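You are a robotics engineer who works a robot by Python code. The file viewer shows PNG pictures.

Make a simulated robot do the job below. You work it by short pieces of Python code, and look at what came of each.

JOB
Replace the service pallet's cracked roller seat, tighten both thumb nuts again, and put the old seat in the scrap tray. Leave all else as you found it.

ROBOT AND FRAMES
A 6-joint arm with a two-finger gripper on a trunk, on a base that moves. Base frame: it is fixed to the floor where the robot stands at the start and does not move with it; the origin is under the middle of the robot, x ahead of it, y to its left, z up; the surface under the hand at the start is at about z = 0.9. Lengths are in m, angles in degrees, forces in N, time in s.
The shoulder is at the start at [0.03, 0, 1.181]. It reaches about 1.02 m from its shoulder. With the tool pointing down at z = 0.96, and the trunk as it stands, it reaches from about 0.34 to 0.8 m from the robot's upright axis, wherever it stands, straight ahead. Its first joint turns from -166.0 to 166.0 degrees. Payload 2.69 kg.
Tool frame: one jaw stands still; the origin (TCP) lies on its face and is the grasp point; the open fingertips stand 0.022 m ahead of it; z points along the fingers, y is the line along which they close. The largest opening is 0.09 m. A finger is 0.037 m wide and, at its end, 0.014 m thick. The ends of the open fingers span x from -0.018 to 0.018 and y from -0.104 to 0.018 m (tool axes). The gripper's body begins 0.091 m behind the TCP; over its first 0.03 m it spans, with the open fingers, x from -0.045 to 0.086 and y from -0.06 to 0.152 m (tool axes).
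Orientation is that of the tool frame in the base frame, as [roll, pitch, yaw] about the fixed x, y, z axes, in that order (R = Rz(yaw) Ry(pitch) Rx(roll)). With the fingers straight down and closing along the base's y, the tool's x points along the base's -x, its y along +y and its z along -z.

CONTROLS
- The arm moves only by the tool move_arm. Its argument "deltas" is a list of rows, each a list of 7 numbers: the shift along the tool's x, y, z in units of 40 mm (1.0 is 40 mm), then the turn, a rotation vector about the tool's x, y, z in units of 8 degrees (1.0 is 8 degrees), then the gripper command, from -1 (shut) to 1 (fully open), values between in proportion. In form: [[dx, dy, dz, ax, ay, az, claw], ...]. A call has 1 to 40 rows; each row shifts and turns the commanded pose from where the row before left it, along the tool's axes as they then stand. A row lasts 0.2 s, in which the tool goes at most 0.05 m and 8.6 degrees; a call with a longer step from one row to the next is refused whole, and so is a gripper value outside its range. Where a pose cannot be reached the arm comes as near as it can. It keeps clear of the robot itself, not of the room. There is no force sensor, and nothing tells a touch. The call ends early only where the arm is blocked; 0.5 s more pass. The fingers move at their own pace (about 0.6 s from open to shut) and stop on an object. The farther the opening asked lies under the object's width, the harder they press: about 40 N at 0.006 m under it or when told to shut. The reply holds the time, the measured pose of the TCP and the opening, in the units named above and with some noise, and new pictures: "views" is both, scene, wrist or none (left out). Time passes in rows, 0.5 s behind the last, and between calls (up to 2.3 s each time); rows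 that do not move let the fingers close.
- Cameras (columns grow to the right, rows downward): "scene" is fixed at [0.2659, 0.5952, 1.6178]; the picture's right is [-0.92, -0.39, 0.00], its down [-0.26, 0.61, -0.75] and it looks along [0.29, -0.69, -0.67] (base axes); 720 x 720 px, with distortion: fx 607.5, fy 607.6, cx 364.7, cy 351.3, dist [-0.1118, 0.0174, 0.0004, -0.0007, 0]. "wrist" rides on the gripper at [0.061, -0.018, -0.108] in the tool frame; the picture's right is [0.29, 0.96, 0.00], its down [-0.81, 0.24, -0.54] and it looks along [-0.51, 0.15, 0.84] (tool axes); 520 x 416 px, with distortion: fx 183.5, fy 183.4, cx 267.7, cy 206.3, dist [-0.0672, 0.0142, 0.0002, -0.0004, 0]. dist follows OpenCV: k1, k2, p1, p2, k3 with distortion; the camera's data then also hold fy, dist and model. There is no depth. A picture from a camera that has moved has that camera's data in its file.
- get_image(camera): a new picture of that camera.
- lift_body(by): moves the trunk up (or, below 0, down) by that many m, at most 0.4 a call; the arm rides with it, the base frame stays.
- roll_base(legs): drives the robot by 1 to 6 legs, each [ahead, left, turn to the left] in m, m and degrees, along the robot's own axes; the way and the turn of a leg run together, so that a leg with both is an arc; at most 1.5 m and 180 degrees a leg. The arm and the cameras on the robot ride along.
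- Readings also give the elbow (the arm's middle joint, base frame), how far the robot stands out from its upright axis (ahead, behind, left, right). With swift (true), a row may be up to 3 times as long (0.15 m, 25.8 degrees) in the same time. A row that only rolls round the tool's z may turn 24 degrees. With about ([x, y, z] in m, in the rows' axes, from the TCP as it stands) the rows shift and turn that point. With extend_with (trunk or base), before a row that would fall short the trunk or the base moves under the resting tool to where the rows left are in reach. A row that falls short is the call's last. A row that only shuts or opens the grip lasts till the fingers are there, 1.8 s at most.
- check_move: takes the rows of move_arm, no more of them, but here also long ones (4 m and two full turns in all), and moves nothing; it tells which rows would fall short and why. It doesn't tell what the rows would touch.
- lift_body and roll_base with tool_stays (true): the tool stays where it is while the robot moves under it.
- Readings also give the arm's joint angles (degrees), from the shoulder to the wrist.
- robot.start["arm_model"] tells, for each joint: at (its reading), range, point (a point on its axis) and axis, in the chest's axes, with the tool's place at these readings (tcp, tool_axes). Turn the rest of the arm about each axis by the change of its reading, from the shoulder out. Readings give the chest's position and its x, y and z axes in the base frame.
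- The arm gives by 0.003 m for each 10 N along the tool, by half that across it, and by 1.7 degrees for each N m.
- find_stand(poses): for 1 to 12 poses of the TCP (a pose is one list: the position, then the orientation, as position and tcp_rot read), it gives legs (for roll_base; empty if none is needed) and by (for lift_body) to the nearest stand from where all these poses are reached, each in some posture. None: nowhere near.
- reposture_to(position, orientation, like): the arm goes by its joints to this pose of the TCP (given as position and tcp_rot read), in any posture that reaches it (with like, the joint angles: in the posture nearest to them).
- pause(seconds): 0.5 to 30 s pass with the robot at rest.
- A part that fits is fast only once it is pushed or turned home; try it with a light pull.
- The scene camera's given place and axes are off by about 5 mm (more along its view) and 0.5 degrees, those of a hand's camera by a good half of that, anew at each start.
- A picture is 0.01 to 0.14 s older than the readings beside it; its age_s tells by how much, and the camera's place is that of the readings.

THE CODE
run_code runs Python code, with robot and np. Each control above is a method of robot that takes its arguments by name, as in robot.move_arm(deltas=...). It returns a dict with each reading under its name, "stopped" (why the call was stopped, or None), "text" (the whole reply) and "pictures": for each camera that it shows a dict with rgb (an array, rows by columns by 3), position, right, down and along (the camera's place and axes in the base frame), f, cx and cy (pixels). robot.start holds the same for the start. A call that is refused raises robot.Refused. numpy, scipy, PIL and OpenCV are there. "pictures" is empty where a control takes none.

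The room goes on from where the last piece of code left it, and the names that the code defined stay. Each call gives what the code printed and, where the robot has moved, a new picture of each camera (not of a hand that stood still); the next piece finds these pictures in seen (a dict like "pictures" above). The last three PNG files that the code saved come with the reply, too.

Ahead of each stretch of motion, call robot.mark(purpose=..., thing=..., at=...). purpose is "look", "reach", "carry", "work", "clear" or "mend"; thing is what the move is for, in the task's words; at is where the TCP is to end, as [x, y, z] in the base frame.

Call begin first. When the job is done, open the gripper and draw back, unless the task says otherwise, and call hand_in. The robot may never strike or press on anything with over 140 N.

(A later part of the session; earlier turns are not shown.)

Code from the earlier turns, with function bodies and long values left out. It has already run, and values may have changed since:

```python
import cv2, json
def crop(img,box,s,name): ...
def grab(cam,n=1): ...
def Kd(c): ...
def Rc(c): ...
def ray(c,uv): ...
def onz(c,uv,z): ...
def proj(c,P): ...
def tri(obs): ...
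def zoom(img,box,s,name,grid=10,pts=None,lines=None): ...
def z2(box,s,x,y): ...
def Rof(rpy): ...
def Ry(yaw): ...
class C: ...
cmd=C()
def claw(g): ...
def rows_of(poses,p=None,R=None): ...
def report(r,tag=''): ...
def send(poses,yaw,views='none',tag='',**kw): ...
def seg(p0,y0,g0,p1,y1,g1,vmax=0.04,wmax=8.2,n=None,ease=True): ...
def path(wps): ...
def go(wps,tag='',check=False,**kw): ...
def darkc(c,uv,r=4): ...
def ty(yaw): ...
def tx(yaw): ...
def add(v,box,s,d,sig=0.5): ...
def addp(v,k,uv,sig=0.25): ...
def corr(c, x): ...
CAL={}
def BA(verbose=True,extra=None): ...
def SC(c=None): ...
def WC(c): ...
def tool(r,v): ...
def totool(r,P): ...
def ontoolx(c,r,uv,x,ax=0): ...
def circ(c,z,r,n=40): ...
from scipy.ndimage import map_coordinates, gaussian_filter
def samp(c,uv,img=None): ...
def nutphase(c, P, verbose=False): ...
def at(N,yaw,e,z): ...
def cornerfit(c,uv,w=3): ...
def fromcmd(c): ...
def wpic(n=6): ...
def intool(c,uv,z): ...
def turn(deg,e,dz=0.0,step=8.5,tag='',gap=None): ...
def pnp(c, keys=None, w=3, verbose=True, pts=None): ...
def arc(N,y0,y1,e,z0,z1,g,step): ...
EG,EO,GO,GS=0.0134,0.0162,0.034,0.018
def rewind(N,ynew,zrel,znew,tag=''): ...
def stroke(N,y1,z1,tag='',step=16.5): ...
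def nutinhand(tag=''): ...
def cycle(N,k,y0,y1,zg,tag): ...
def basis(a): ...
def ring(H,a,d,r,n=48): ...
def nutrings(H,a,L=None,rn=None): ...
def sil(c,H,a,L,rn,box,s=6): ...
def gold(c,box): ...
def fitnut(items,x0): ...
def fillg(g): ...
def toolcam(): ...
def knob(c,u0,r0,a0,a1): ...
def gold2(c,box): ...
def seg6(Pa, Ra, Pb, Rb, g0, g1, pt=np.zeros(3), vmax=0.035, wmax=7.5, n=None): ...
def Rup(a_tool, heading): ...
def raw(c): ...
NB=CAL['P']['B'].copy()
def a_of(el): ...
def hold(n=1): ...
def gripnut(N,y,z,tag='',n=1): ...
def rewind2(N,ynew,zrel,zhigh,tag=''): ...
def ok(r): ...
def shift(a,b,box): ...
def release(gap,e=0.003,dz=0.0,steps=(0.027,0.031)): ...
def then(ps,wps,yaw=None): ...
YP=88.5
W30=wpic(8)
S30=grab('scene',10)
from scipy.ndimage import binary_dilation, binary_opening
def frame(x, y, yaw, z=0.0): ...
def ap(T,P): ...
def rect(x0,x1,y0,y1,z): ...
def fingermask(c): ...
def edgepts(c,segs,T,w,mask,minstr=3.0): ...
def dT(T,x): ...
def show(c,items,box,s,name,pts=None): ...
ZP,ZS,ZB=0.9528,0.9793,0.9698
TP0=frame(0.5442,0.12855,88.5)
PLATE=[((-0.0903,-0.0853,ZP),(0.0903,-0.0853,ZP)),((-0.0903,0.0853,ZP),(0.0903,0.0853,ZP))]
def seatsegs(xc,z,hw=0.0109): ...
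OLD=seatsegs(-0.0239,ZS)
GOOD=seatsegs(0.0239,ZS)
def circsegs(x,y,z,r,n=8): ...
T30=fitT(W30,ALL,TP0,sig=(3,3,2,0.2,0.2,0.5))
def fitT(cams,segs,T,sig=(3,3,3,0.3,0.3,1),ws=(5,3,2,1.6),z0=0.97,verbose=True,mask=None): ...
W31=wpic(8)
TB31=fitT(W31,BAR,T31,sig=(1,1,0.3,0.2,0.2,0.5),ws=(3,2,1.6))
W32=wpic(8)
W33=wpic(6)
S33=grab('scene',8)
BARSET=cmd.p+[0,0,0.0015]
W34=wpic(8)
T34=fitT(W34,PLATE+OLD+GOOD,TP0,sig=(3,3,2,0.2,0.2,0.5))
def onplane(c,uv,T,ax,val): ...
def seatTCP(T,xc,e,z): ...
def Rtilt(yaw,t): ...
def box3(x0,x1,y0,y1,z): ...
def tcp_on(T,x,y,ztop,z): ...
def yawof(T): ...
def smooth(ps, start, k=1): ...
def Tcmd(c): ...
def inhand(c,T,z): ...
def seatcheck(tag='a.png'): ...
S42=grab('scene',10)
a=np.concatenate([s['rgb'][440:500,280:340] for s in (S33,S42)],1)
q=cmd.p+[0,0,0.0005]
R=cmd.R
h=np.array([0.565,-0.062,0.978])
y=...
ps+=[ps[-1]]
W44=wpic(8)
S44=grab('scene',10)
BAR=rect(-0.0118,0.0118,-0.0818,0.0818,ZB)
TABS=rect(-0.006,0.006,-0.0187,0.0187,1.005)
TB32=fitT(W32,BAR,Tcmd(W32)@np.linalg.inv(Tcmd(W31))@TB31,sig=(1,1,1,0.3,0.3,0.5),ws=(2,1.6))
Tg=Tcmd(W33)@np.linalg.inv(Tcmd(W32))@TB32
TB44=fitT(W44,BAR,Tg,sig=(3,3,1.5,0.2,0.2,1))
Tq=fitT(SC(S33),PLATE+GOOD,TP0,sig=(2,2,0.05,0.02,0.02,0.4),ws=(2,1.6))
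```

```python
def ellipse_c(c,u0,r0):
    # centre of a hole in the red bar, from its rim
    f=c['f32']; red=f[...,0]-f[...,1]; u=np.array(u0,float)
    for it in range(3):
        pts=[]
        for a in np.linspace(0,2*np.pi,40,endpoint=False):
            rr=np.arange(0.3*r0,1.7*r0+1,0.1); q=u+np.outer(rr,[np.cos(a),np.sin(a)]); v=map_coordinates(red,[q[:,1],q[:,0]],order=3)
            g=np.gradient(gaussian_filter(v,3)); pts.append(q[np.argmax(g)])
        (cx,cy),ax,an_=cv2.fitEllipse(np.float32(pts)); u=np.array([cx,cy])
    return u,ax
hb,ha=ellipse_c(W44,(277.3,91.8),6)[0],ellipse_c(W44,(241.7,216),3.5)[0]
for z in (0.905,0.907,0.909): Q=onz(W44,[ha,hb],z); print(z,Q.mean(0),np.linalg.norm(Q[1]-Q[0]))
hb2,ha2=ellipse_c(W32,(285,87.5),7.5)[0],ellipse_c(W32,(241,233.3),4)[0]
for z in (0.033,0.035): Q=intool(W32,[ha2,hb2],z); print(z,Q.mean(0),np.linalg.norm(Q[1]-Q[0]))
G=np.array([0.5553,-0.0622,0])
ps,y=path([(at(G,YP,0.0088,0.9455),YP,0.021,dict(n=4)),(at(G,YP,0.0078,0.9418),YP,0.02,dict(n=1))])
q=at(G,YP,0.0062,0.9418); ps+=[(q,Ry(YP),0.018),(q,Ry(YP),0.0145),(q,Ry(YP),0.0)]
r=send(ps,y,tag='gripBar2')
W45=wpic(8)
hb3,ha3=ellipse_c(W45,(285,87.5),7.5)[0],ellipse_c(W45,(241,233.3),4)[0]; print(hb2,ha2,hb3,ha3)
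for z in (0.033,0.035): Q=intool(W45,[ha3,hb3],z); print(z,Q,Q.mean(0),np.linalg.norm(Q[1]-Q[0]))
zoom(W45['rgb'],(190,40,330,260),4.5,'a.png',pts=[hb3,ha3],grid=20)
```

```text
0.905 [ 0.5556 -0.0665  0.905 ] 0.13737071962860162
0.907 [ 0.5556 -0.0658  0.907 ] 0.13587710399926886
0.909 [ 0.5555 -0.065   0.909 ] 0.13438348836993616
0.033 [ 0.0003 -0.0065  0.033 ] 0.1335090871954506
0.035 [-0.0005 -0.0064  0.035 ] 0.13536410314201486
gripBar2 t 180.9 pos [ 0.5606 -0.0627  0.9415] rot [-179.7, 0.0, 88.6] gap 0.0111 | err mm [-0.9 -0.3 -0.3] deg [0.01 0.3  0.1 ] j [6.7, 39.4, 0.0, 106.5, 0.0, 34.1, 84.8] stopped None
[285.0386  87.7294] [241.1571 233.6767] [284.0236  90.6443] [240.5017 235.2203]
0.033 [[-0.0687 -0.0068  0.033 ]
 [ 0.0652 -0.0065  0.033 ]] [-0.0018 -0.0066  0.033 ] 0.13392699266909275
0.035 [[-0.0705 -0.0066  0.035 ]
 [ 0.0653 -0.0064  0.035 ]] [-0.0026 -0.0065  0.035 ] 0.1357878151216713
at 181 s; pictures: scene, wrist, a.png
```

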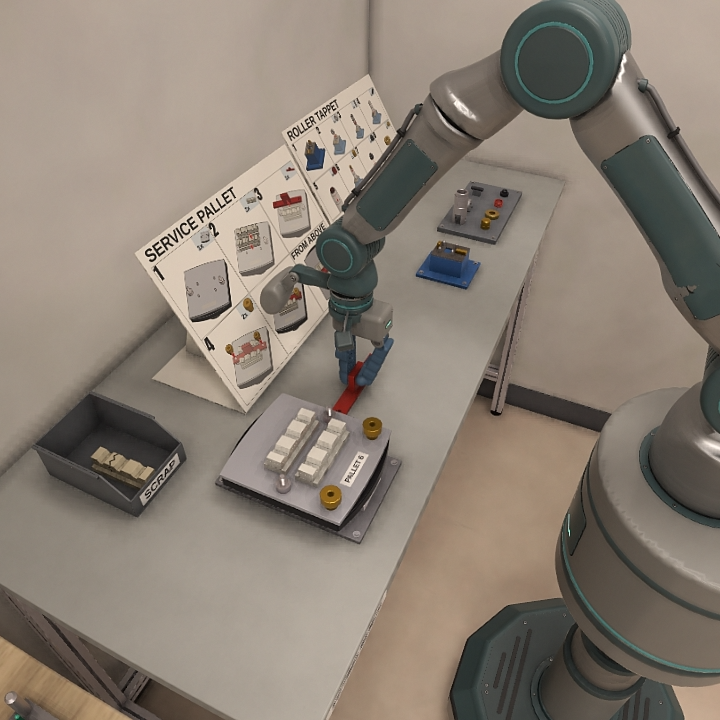

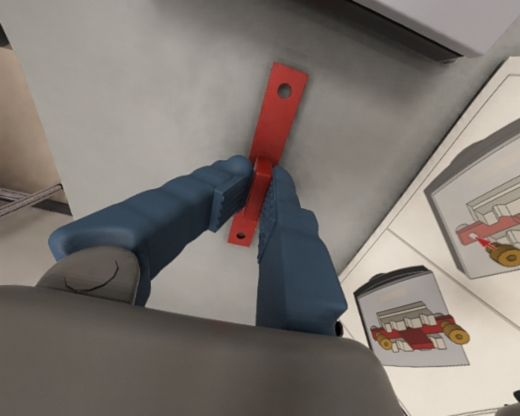

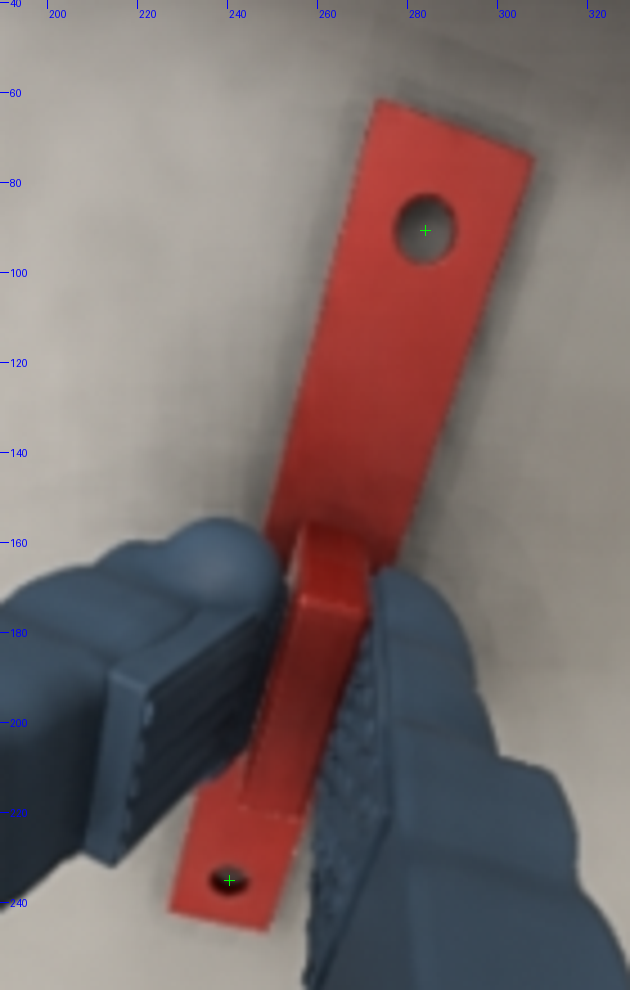

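```python
Cp=ap(TP0,(0,0,ZB)); tgt=np.array([Cp[0],Cp[1],1.005])+0.0027*tx(YP)+0.0065*ty(YP)+[0.0003,0.0007,0.0007]
robot.mark(purpose='carry',thing='red clamp bar',at=tgt.tolist())
ps,y=path([(cmd.p+[0,0.002,0.075],None,None,dict(n=3)),((0.559,-0.035,1.038),None,None,dict(n=1)),(tgt+[0,-0.012,0.033],None,None,dict(n=4))])
ps=smooth(ps,(cmd.p,cmd.R,cmd.gap))
ps,y=then(ps,[(tgt+[0,0,0.0195],None,None,dict(n=2))]); ps+=[ps[-1]]*2
print([np.round(p[0],3).tolist() for p in ps])
r=send(ps,YP,tag='overStuds')
def barcheck(tag='a.png',zt=0.0352):
    c=wpic(8)
    f=c['f32']; red=binary_dilation((f[...,0]>1.6*f[...,1])&(f[...,0]>1.6*f[...,2]),iterations=2)
    Tp=fitT(c,PLATE+GOOD+OLD,TP0,sig=(3,3,2,0.25,0.25,0.5),mask=red)
    hb,ha=ellipse_c(c,hb3,7.5)[0],ellipse_c(c,ha3,4)[0]
    Q=ap(Tcmd(c),intool(c,[ha3,hb3],zt))
    print('hole px',ha,hb,'holes vs studs mm',np.round((ap(np.linalg.inv(Tp),Q)-[(0,-0.068,ZB),(0,0.068,ZB)])*1e3,2))
    show(c,[(PLATE+GOOD+OLD,Tp)],(170,20,400,270),4.2,tag,pts=proj(c,ap(Tp,[(0,-0.068,ZS),(0,0.068,ZS)])))
    return c,Tp
W46,Tp46=barcheck(); S46=grab('scene',10); zoom(S46['rgb'],(255,385,365,505),8,'b.png')
```

```text
[[0.561, -0.062, 0.964], [0.561, -0.054, 1.004], [0.559, -0.029, 1.03], [0.557, 0.01, 1.038], [0.554, 0.054, 1.038], [0.552, 0.098, 1.039], [0.551, 0.12, 1.039], [0.551, 0.126, 1.032], [0.551, 0.132, 1.025], [0.551, 0.132, 1.025], [0.551, 0.132, 1.025]]
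overStuds t 183.9 pos [0.5517 0.1326 1.0247] rot [-180.0, 0.1, 88.4] gap 0.0111 | err mm [ 0.6  0.8 -0.5] deg [-0.1  0.  -0.1] j [-14.2, 31.3, 0.0, 104.7, 0.0, 43.9, 105.7] stopped None
fit mm/deg [-2.76 -0.01  2.24 -0.43 -0.07  0.19] n 183 med res px 0.13
hole px [240.6355 234.9482] [284.0523  90.5192] holes vs studs mm [[ 2.73  0.58 17.45]
 [ 3.4   0.55 18.47]]
at 184 s; pictures: scene, wrist, a.png, b.png
```

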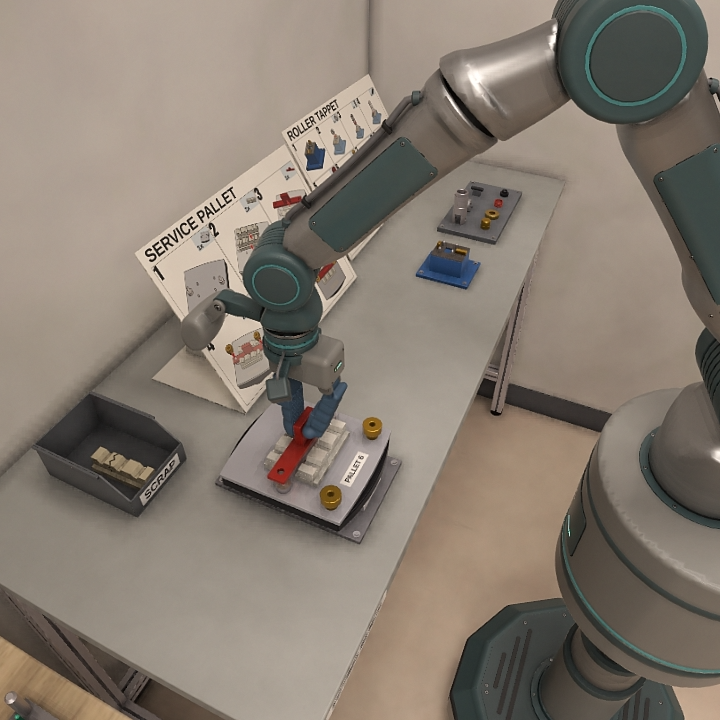

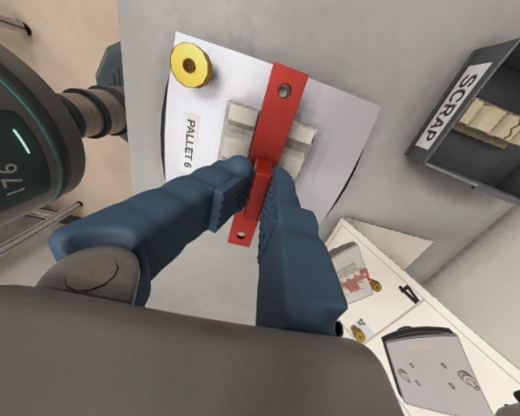

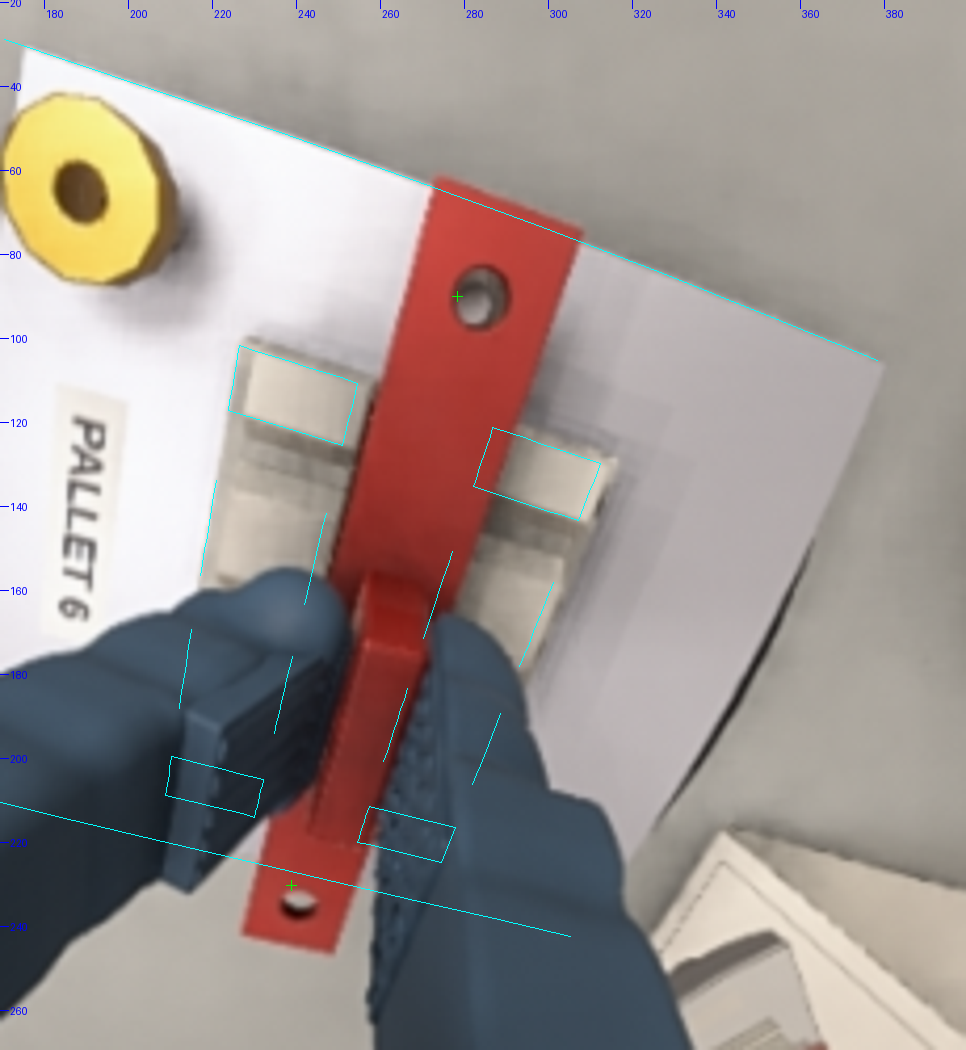

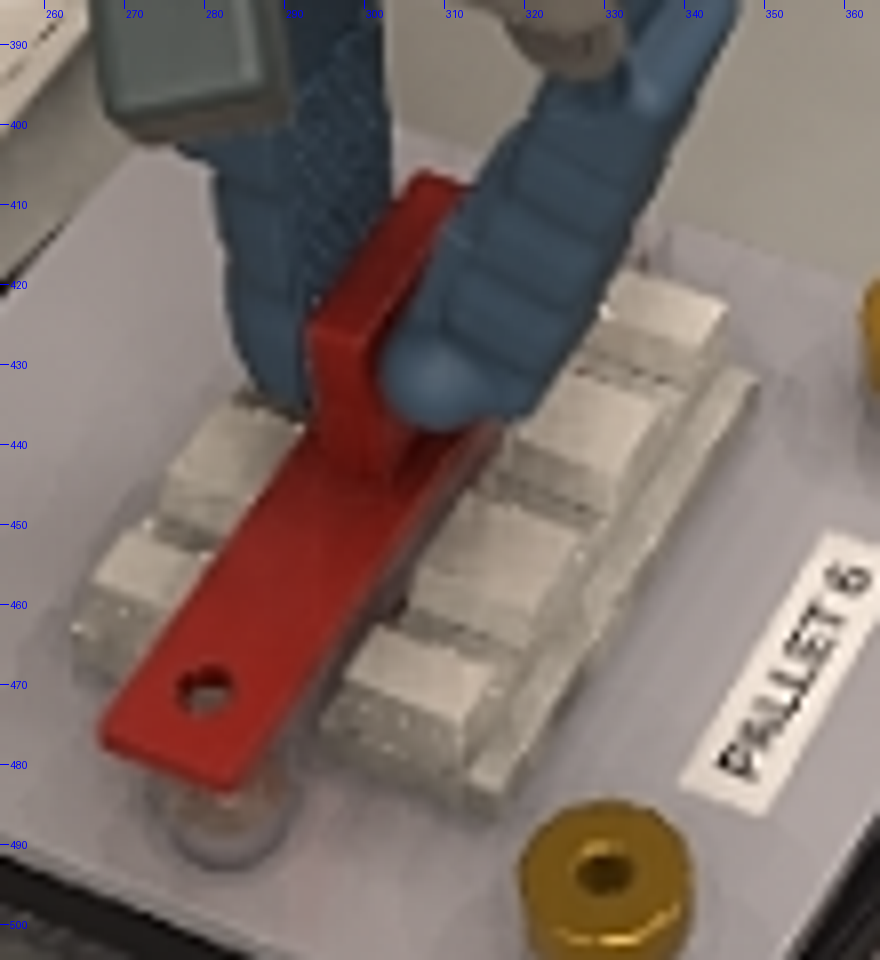

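```python
# curved near/far edges of the plate, learnt from well-fitted views
def arcsegs(b,sgn):
    y=np.linspace(-0.083,0.083,9); x=sgn*(0.0903+b*(1-(y/0.0853)**2)); p=np.c_[x,y,np.full(9,ZP)]; return [(p[i],p[i+1]) for i in range(8)]
for c,T in ((W34,T34),(W30,T30),(CAL['cams']['W2'],TP0),(CAL['cams']['W1'],TP0)):
    for sgn in (-1,1):
        P,U,N,Wt,ID=edgepts(c,arcsegs(0.007,sgn),T,3,fingermask(c))
        if len(P):
            Q=onplane(c,U,T,2,ZP); print(sgn,[(round(Q[ID==j,1].mean()*1e3),round(np.median(Q[ID==j,0])*1e3,1)) for j in np.unique(ID)])
```

```text
-1 [(-8, np.float64(-96.2)), (11, np.float64(-96.1)), (31, np.float64(-95.4)), (52, np.float64(-93.7)), (73, np.float64(-91.6))]
1 [(-70, np.float64(92.6)), (-52, np.float64(94.5)), (-31, np.float64(95.3)), (-10, np.float64(96.3)), (10, np.float64(96.7)), (31, np.float64(95.6)), (52, np.float64(94.3)), (73, np.float64(92.2))]
-1 [(-45, np.float64(-94.8)), (-31, np.float64(-95.8)), (-10, np.float64(-96.6)), (10, np.float64(-96.4)), (31, np.float64(-95.6)), (52, np.float64(-93.8)), (73, np.float64(-91.4))]
1 [(-49, np.float64(94.4)), (-31, np.float64(95.7)), (-10, np.float64(96.9)), (10, np.float64(97.0)), (31, np.float64(95.9)), (52, np.float64(94.3)), (73, np.float64(92.3))]
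-1 [(-73, np.float64(-91.9)), (-60, np.float64(-93.2)), (32, np.float64(-95.4)), (52, np.float64(-94.2)), (73, np.float64(-92.2))]
1 [(-73, np.float64(92.1)), (-52, np.float64(94.5)), (-31, np.float64(95.8)), (-10, np.float64(96.5)), (3, np.float64(96.6))]
-1 [(-73, np.float64(-91.5)), (-52, np.float64(-93.9)), (-31, np.float64(-95.3)), (-10, np.float64(-95.8)), (8, np.float64(-95.9))]
1 [(-73, np.float64(92.5)), (-52, np.float64(94.3)), (-31, np.float64(95.4)), (-10, np.float64(96.6)), (10, np.float64(96.4)), (31, np.float64(95.2)), (52, np.float64(94.1)), (73, np.float64(92.1))]
at 184 s; pictures: none, as the robot has not moved
```

```python
PLATE=PLATE[:2]+arcsegs(0.0063,-1)+arcsegs(0.0063,1)
W46,Tp46=barcheck()
zoom(W46['rgb'],(265,70,305,110),16,'b.png',grid=5,lines=[proj(W46,ap(Tp46,circ((0,0.068),ZS,0.0035)))])
```

```text
fit mm/deg [-0.1  -0.04  0.06  0.09 -0.27  0.16] n 305 med res px 0.1
hole px [240.6049 234.9514] [284.0615  90.5153] holes vs studs mm [[ 0.18  0.79 20.24]
 [ 0.78  0.76 20.03]]
at 184 s; pictures: a.png, b.png
```

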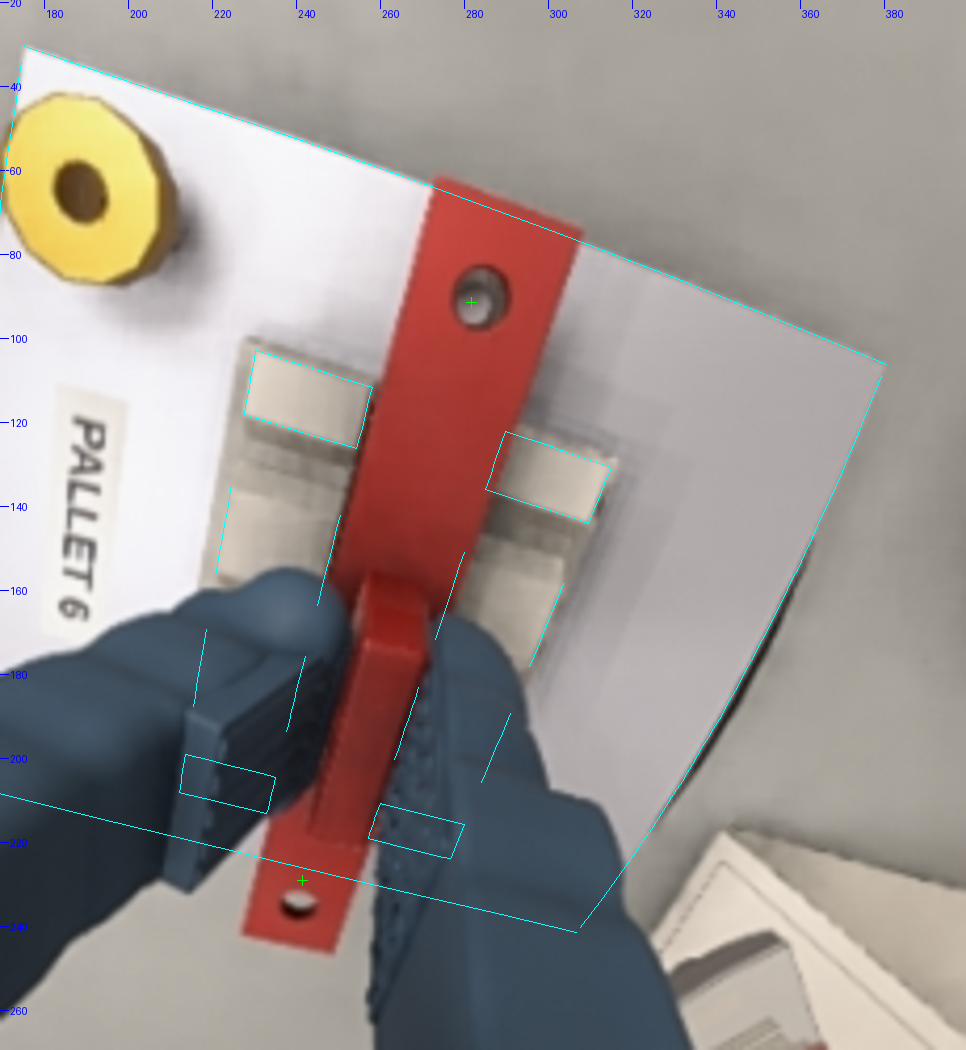

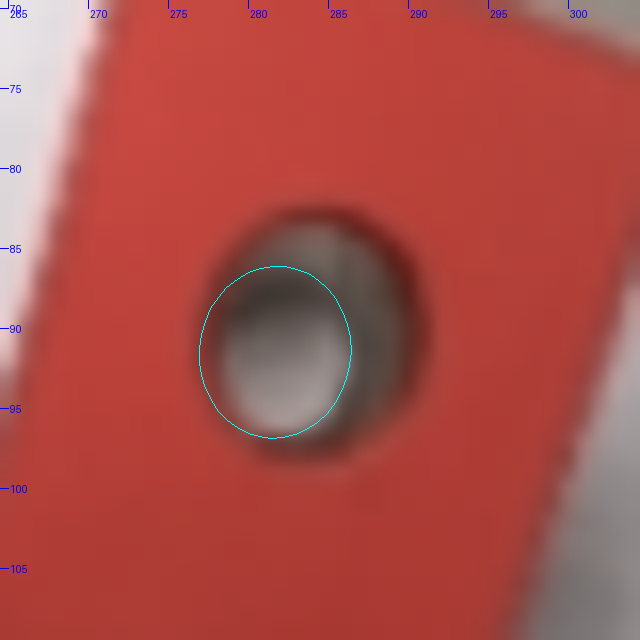

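```python
q=cmd.p+[-0.0007,-0.0008,0]; YB=YP+0.22
ps,y=path([(q+[0,0,-0.002],YB,None,dict(n=1)),(q+[0,0,-0.009],None,None,dict(n=3)),(q+[0,0,-0.021],None,None,dict(n=4))])
r=send(ps+[ps[-1]],y,tag='barOn')
W47,Tp47=barcheck(); S47=grab('scene',10)
a=np.concatenate([s['rgb'][450:505,255:315] for s in (S30,S47)],1); zoom(a,(0,0,120,55),10,'b.png',grid=10)
```

```text
barOn t 185.9 pos [0.5497 0.1305 1.0033] rot [-179.9, 0.1, 88.4] gap 0.0111 | err mm [-0.7 -0.5 -0.9] deg [-0.1   0.1  -0.32] j [-14.0, 33.2, 0.0, 105.5, 0.0, 41.3, 105.5] stopped None
fit mm/deg [ 0.1   0.69  0.17  0.03 -0.23  0.36] n 381 med res px 0.11
hole px [240.7291 237.4568] [284.8904  90.5167] holes vs studs mm [[-0.76 -0.82 -0.93]
 [-0.22 -0.85 -1.  ]]
at 186 s; pictures: scene, wrist, a.png, b.png
```

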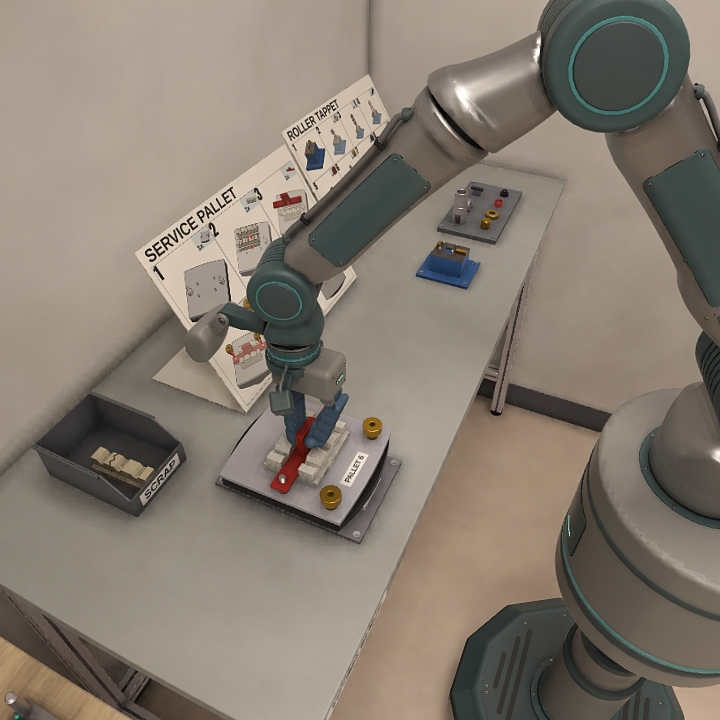

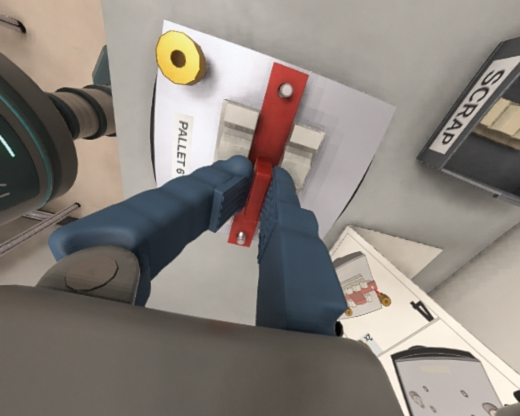

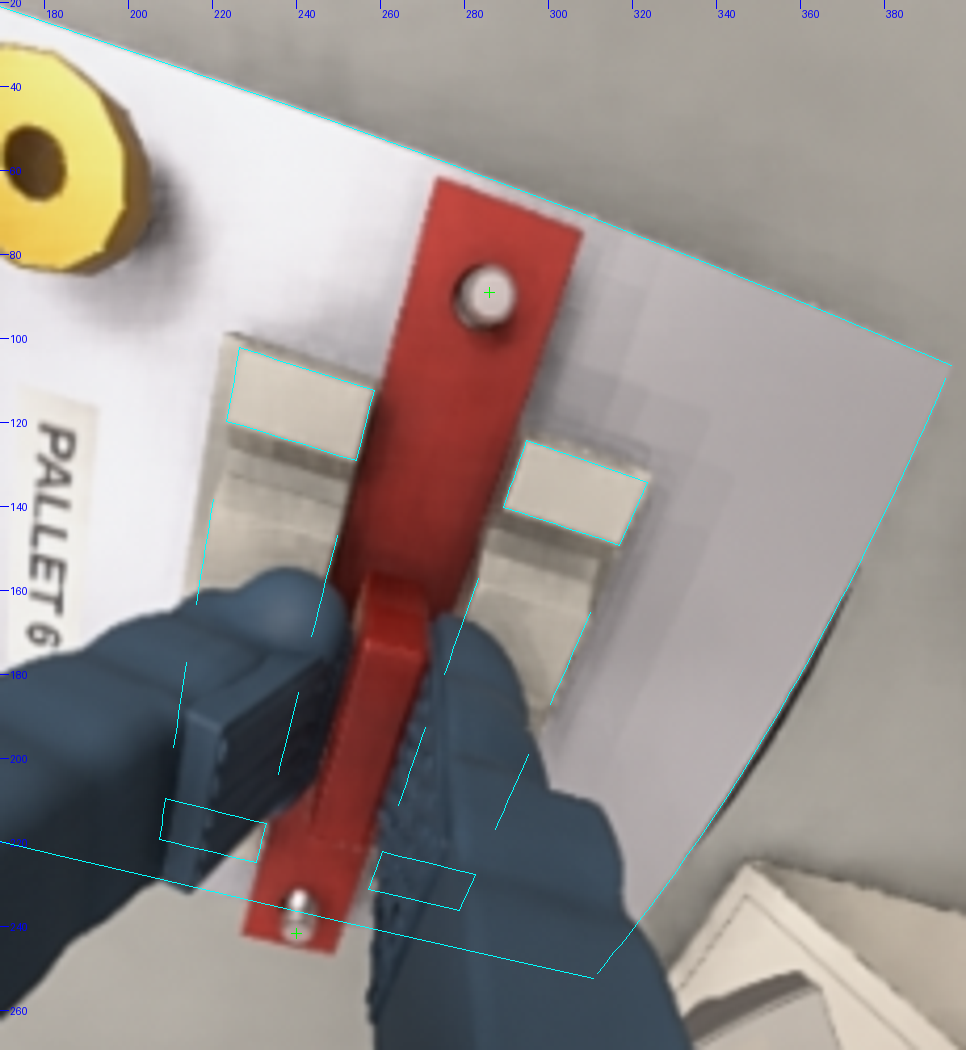

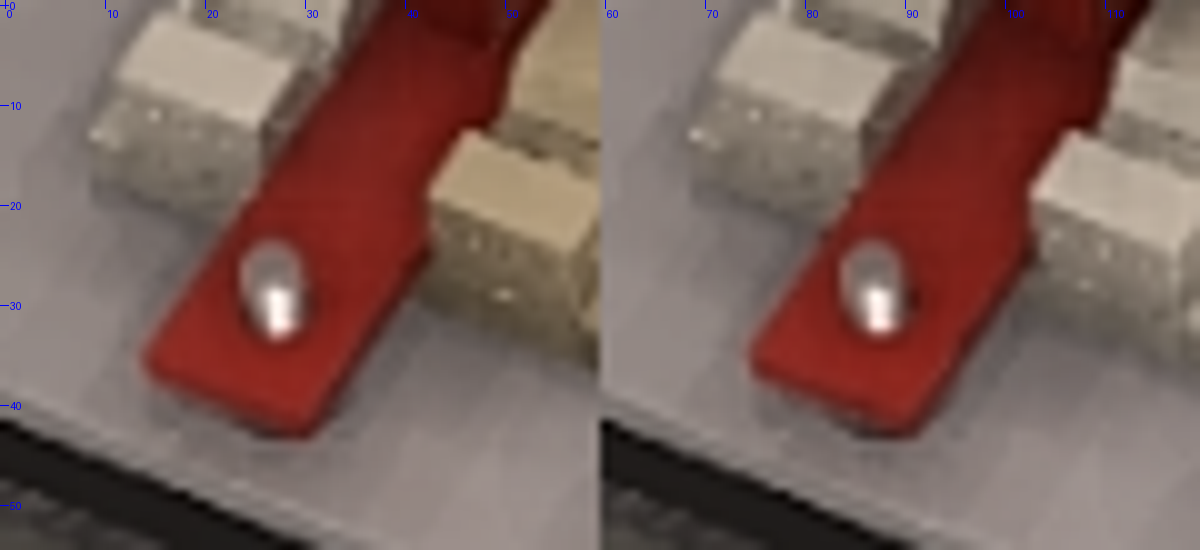

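```python
robot.mark(purpose='clear',thing='red clamp bar',at=(cmd.p+[0.003,0,0.03]).tolist())
q=cmd.p+[0.0005,0.0007,0.0003]; R=cmd.R
ps=[(q,R,0.0),(q,R,0.0),(q,R,0.022),(q+0.003*R[:,1],R,0.024)]
ps,y=then(ps,[(ps[-1][0]+[0,0,0.036],None,0.028,dict(n=2))])
r=send(ps,y,tag='relBar2')
# where the two nuts stand
def nutpos(c,Tp,guess,z=0.9772,r=9):
    u=darkc(c,proj(c,[guess[0],guess[1],z])[0],r); P=onz(c,u,z+(ap(Tp,(0,0,ZP))[2]-ZP)); return ap(TP0,ap(np.linalg.inv(Tp),P)),nutphase(c,P)
SB,ph=nutpos(W46,Tp46,(0.477,0.196),r=11); print(SB,ph, onz(SC(),darkc(S47,(330,494),4.5),0.9772), onz(SC(),darkc(S47,(372,424),4),0.9772))
robot.mark(purpose='reach',thing='second thumb nut',at=at(SB,336,EG,0.984).tolist())
ps,y=path([(at(SB,300,0.017,1.04),300,0.036,dict(wmax=18)),(at(SB,336,0.017,1.015),336,0.036,dict(n=4))])
r=send(ps+[ps[-1]]*2,y,tag='overNutB',swift=True)
W48=wpic(8); S48=grab('scene',8)
u=darkc(W48,proj(W48,SB)[0],8); Pn=onz(W48,u,0.978); print(u,Pn,nutphase(W48,Pn))
zoom(W48['rgb'],(150,70,350,250),5.5,'a.png',grid=10,pts=proj(W48,SB))
```

```text
relBar2 t 187.8 pos [0.5527 0.1307 1.0396] rot [179.8, 0.0, 88.5] gap 0.028 | err mm [-1.2 -0.9 -0.9] deg [-0.   -0.2  -0.22] j [-14.0, 30.2, 0.0, 104.0, 0.0, 45.4, 105.5] stopped None
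[0.4772 0.1956 0.9774] {'r': np.float64(13.13), 'dc': array([ 0.18, -0.02]), 'amp': np.float64(0.148), 'vertex': np.float64(21.0)} [0.4766 0.1955 0.9772] [0.473  0.0656 0.9772]
overNutB t 191.6 pos [0.4691 0.1777 1.0141] rot [179.9, 0.2, -23.9] gap 0.036 | err mm [-1.2 -2.4 -0.9] deg [-0.01  0.22  0.1 ] j [-22.2, 26.0, 0.0, 116.7, 0.0, 37.3, -133.9] stopped None
[244.7546 170.1626] [0.478  0.1972 0.978 ] {'r': np.float64(13.28), 'dc': array([-0.12,  0.26]), 'amp': np.float64(0.147), 'vertex': np.float64(20.2)}
at 192 s; pictures: scene, wrist, a.png
```

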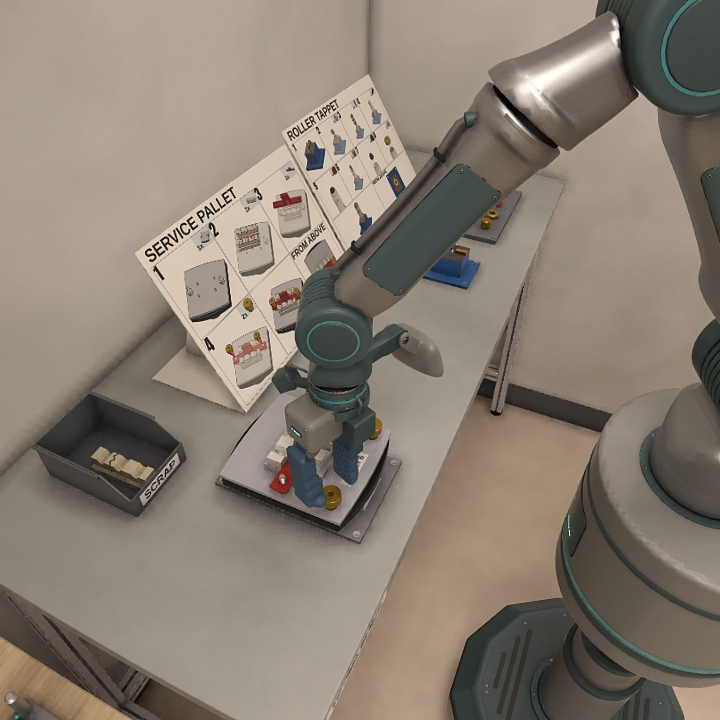

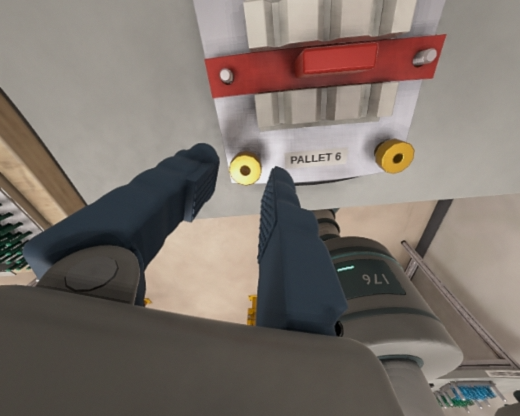

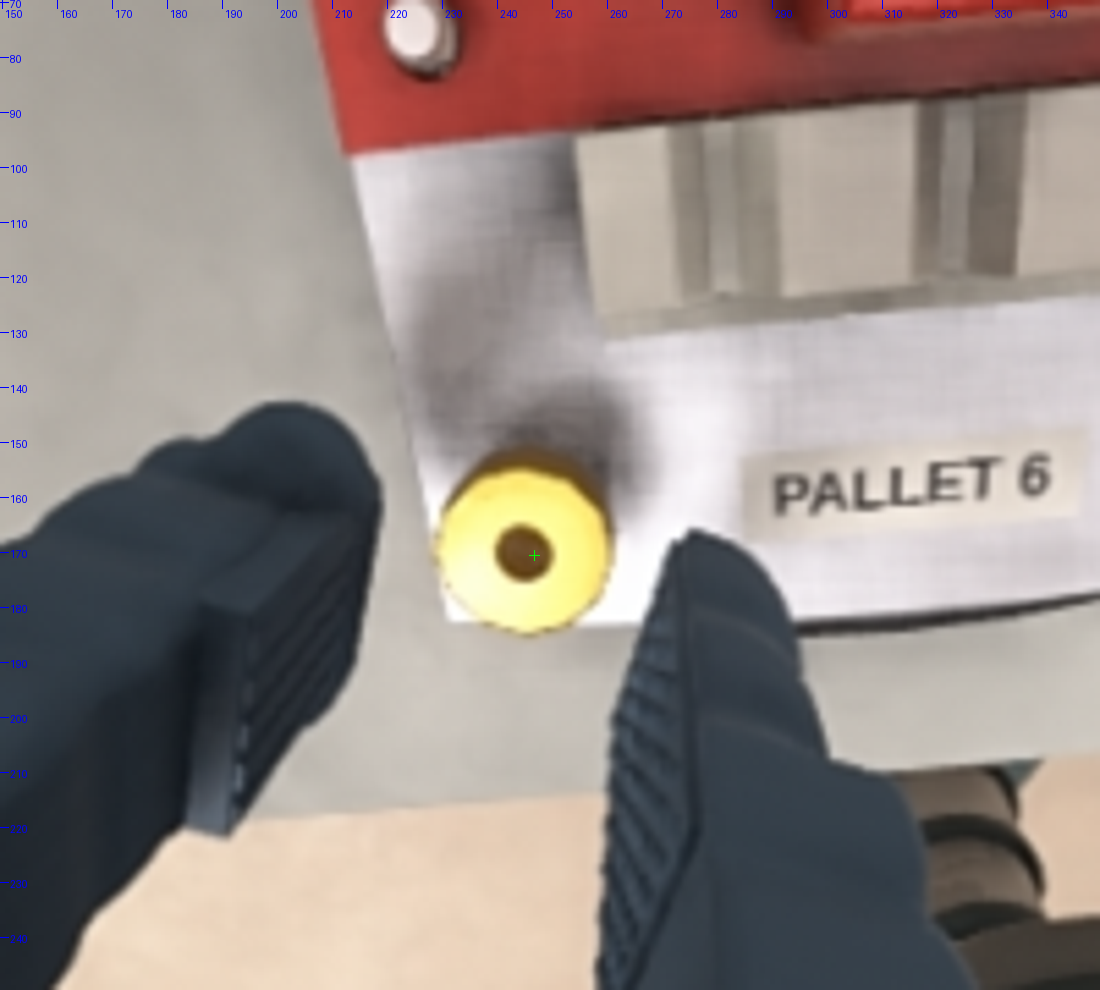

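```python
SBh=np.array([0.478,0.1970,0.978])
ps,y=path([(at(SBh,336,0.0168,0.9842),336,0.035,dict(n=4))])
r=send(ps+[ps[-1]],y,tag='aroundB')
c=wpic(6); u=darkc(c,(243,187),8); t=intool(c,u,0.0062); print(u,t)
SBh=cmd.p+cmd.R@t
q=at(SBh,336,0.0137,0.9842)
r=send([(q,cmd.R,0.031),(q,cmd.R,0.029),(q,cmd.R,0.026),(q,cmd.R,GS)],336,tag='gripNutB')
W49=wpic(8); u=darkc(W49,(247,188),9); print(u,intool(W49,u,0.0062))
zoom(W49['rgb'],(180,130,300,240),8,'a.png',grid=10)
```

```text
aroundB t 193.5 pos [0.4693 0.1808 0.9843] rot [179.8, 0.1, -24.0] gap 0.0349 | err mm [-1.9 -0.9  0.1] deg [-0.14  0.17  0.  ] j [-22.4, 29.4, 0.0, 117.3, -0.2, 33.4, -133.3] stopped None
[243.1007 185.7983] [ 0.001  -0.0167  0.0062]
gripNutB t 194.9 pos [0.4717 0.1834 0.9838] rot [-180.0, -0.2, -24.0] gap 0.026 | err mm [-1.5 -0.6 -0.4] deg [-0.08 -0.18 -0.  ] j [-22.7, 29.6, 0.0, 116.8, -0.4, 33.3, -133.0] stopped None
[246.9675 188.5963] [-0.0004 -0.0135  0.0062]
at 195 s; pictures: scene, wrist, a.png
```

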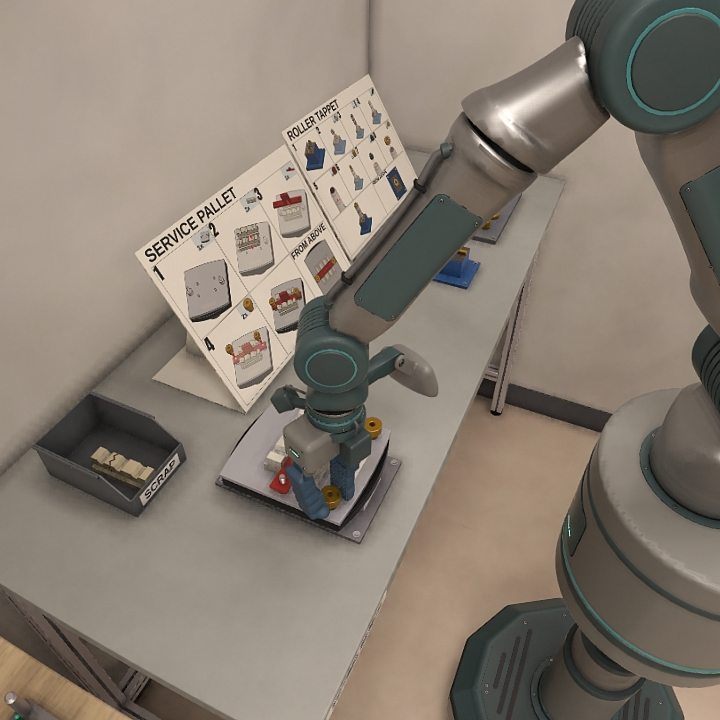

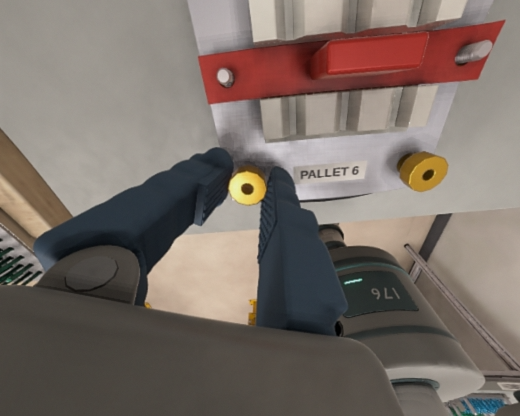

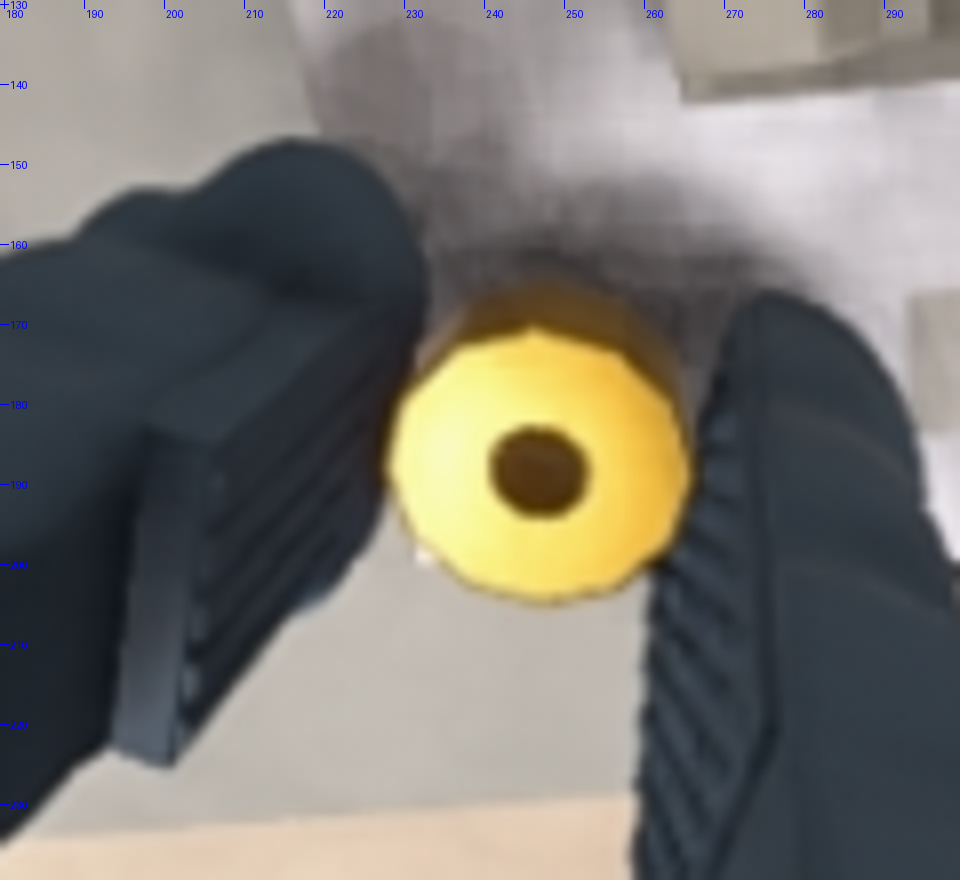

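```python
NBh=np.array([0.5467,0.1970,NB[2]])
robot.mark(purpose='carry',thing='second thumb nut',at=at(NBh,366,EG,1.004).tolist())
ps,y=path([(cmd.p+[0.001,0,0.032],340,None,dict(n=2)),(at(NBh,366,EG,1.022)+[-0.006,0,0],364,None,dict(n=4)),(at(NBh,366,EG,1.0135),366,None,dict(n=2))])
r=send(ps+[ps[-1]]*2,y,tag='overStudB')
def nutcheck(ys,zt,tag='a.png',T0=None,box=(150,20,470,290)):
    c=wpic(8); f=c['f32']
    gm=binary_dilation((f[...,1]-f[...,2]>0.45*f[...,1])&(f[...,1]>40),iterations=2)
    red=binary_dilation((f[...,0]>1.6*f[...,1])&(f[...,0]>1.6*f[...,2]),iterations=2)
    Tp=fitT(c,PLATE+GOOD+OLD,TP0 if T0 is None else T0,sig=(3,3,3,0.3,0.3,0.6),mask=gm|red)
    u=darkc(c,(247,188),9); t=intool(c,u,zt); Q=ap(Tcmd(c),t)
    d=ap(np.linalg.inv(Tp),Q)-[0,ys,0.9931]
    ph=nutphase(c,Q)
    print('nut px',u,'nut top vs tight place mm',np.round(d*1e3,2),'stud in cmd coords',ap(Tp,(0,ys,0.99)),'vertex',ph['vertex'],'rel hand',round((ph['vertex']-cmd.yaw)%30,1),'pallet yaw',round(yawof(Tp),2))
    if tag: show(c,[(PLATE+GOOD+OLD,Tp)],box,3.6,tag,pts=proj(c,ap(Tp,[(0,-0.068,ZS),(0,0.068,ZS)])))
    return c,Tp,d
W50,Tp50,d50=nutcheck(0.068,0.0062); S50=grab('scene',8); zoom(S50['rgb'],(245,430,325,510),10,'b.png')
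```

```text
overStudB t 197.0 pos [0.5463 0.1835 1.0142] rot [179.9, -0.4, 5.8] gap 0.026 | err mm [-1.8 -0.2  0.7] deg [-0.06 -0.41 -0.2 ] j [-19.7, 33.4, 0.0, 103.0, -0.3, 43.0, -165.9] stopped None
fit mm/deg [1.08 0.42 0.23 0.   0.18 0.29] n 332 med res px 0.11
nut px [247.0771 188.271 ] nut top vs tight place mm [-0.29  0.16 13.97] stud in cmd coords [0.5468 0.1969 0.9902] vertex 19.9 rel hand 13.9 pallet yaw 88.79
at 197 s; pictures: scene, wrist, a.png, b.png
```

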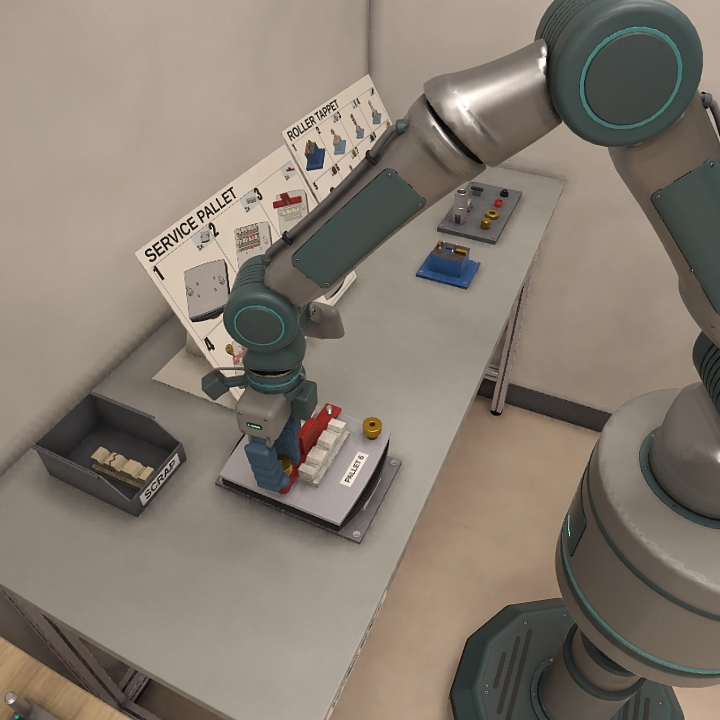

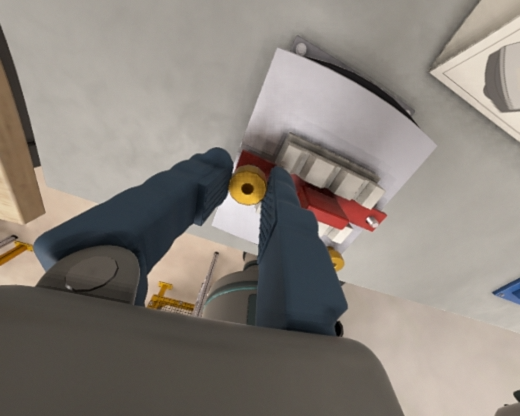

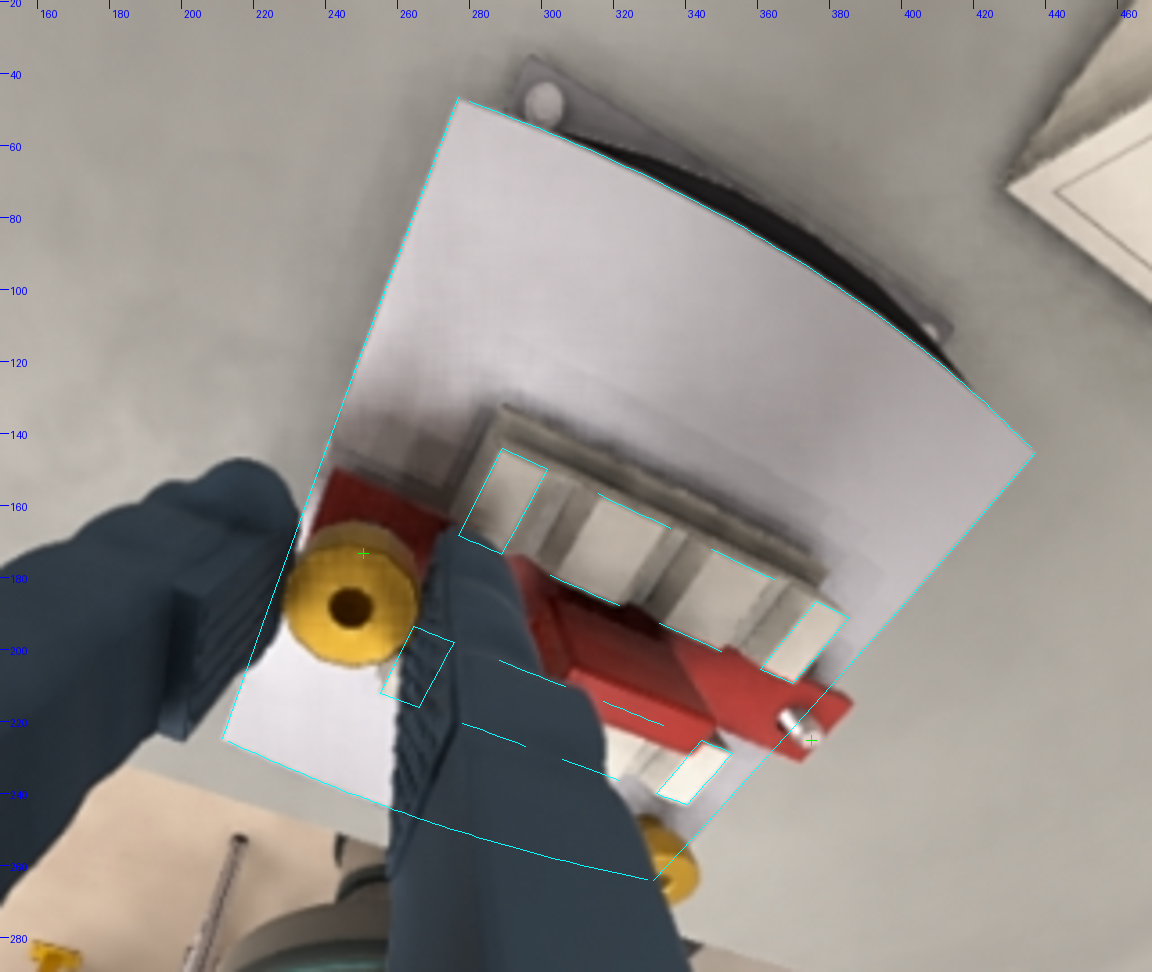

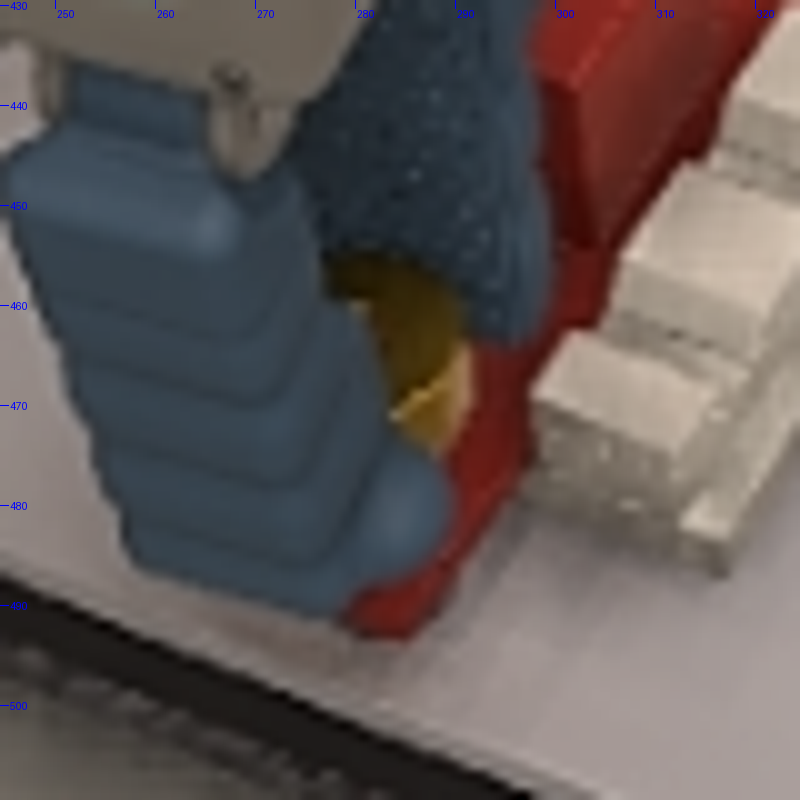

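```python
NBh=np.array([0.5467,0.1968,NB[2]])
ps,y=path([(at(NBh,366,EG,1.003),366,None,dict(n=4))])
r=send(ps+[ps[-1]],y,tag='onStudB')
W51,Tp51,d51=nutcheck(0.068,0.0062)
```

```text
onStudB t 198.1 pos [0.5481 0.1837 1.0059] rot [179.8, -0.2, 5.7] gap 0.026 | err mm [-0.   0.2  2.9] deg [-0.18 -0.22 -0.3 ] j [-19.6, 34.3, 0.0, 103.0, -0.4, 42.2, -165.7] stopped None
fit mm/deg [ 0.43  0.74 -2.16  0.12  0.14  0.47] n 337 med res px 0.19
nut px [247.1048 187.9773] nut top vs tight place mm [ 0.86 -0.24  5.72] stud in cmd coords [0.5459 0.1972 0.988 ] vertex 20.5 rel hand 14.5 pallet yaw 88.97
at 198 s; pictures: scene, wrist, a.png
```

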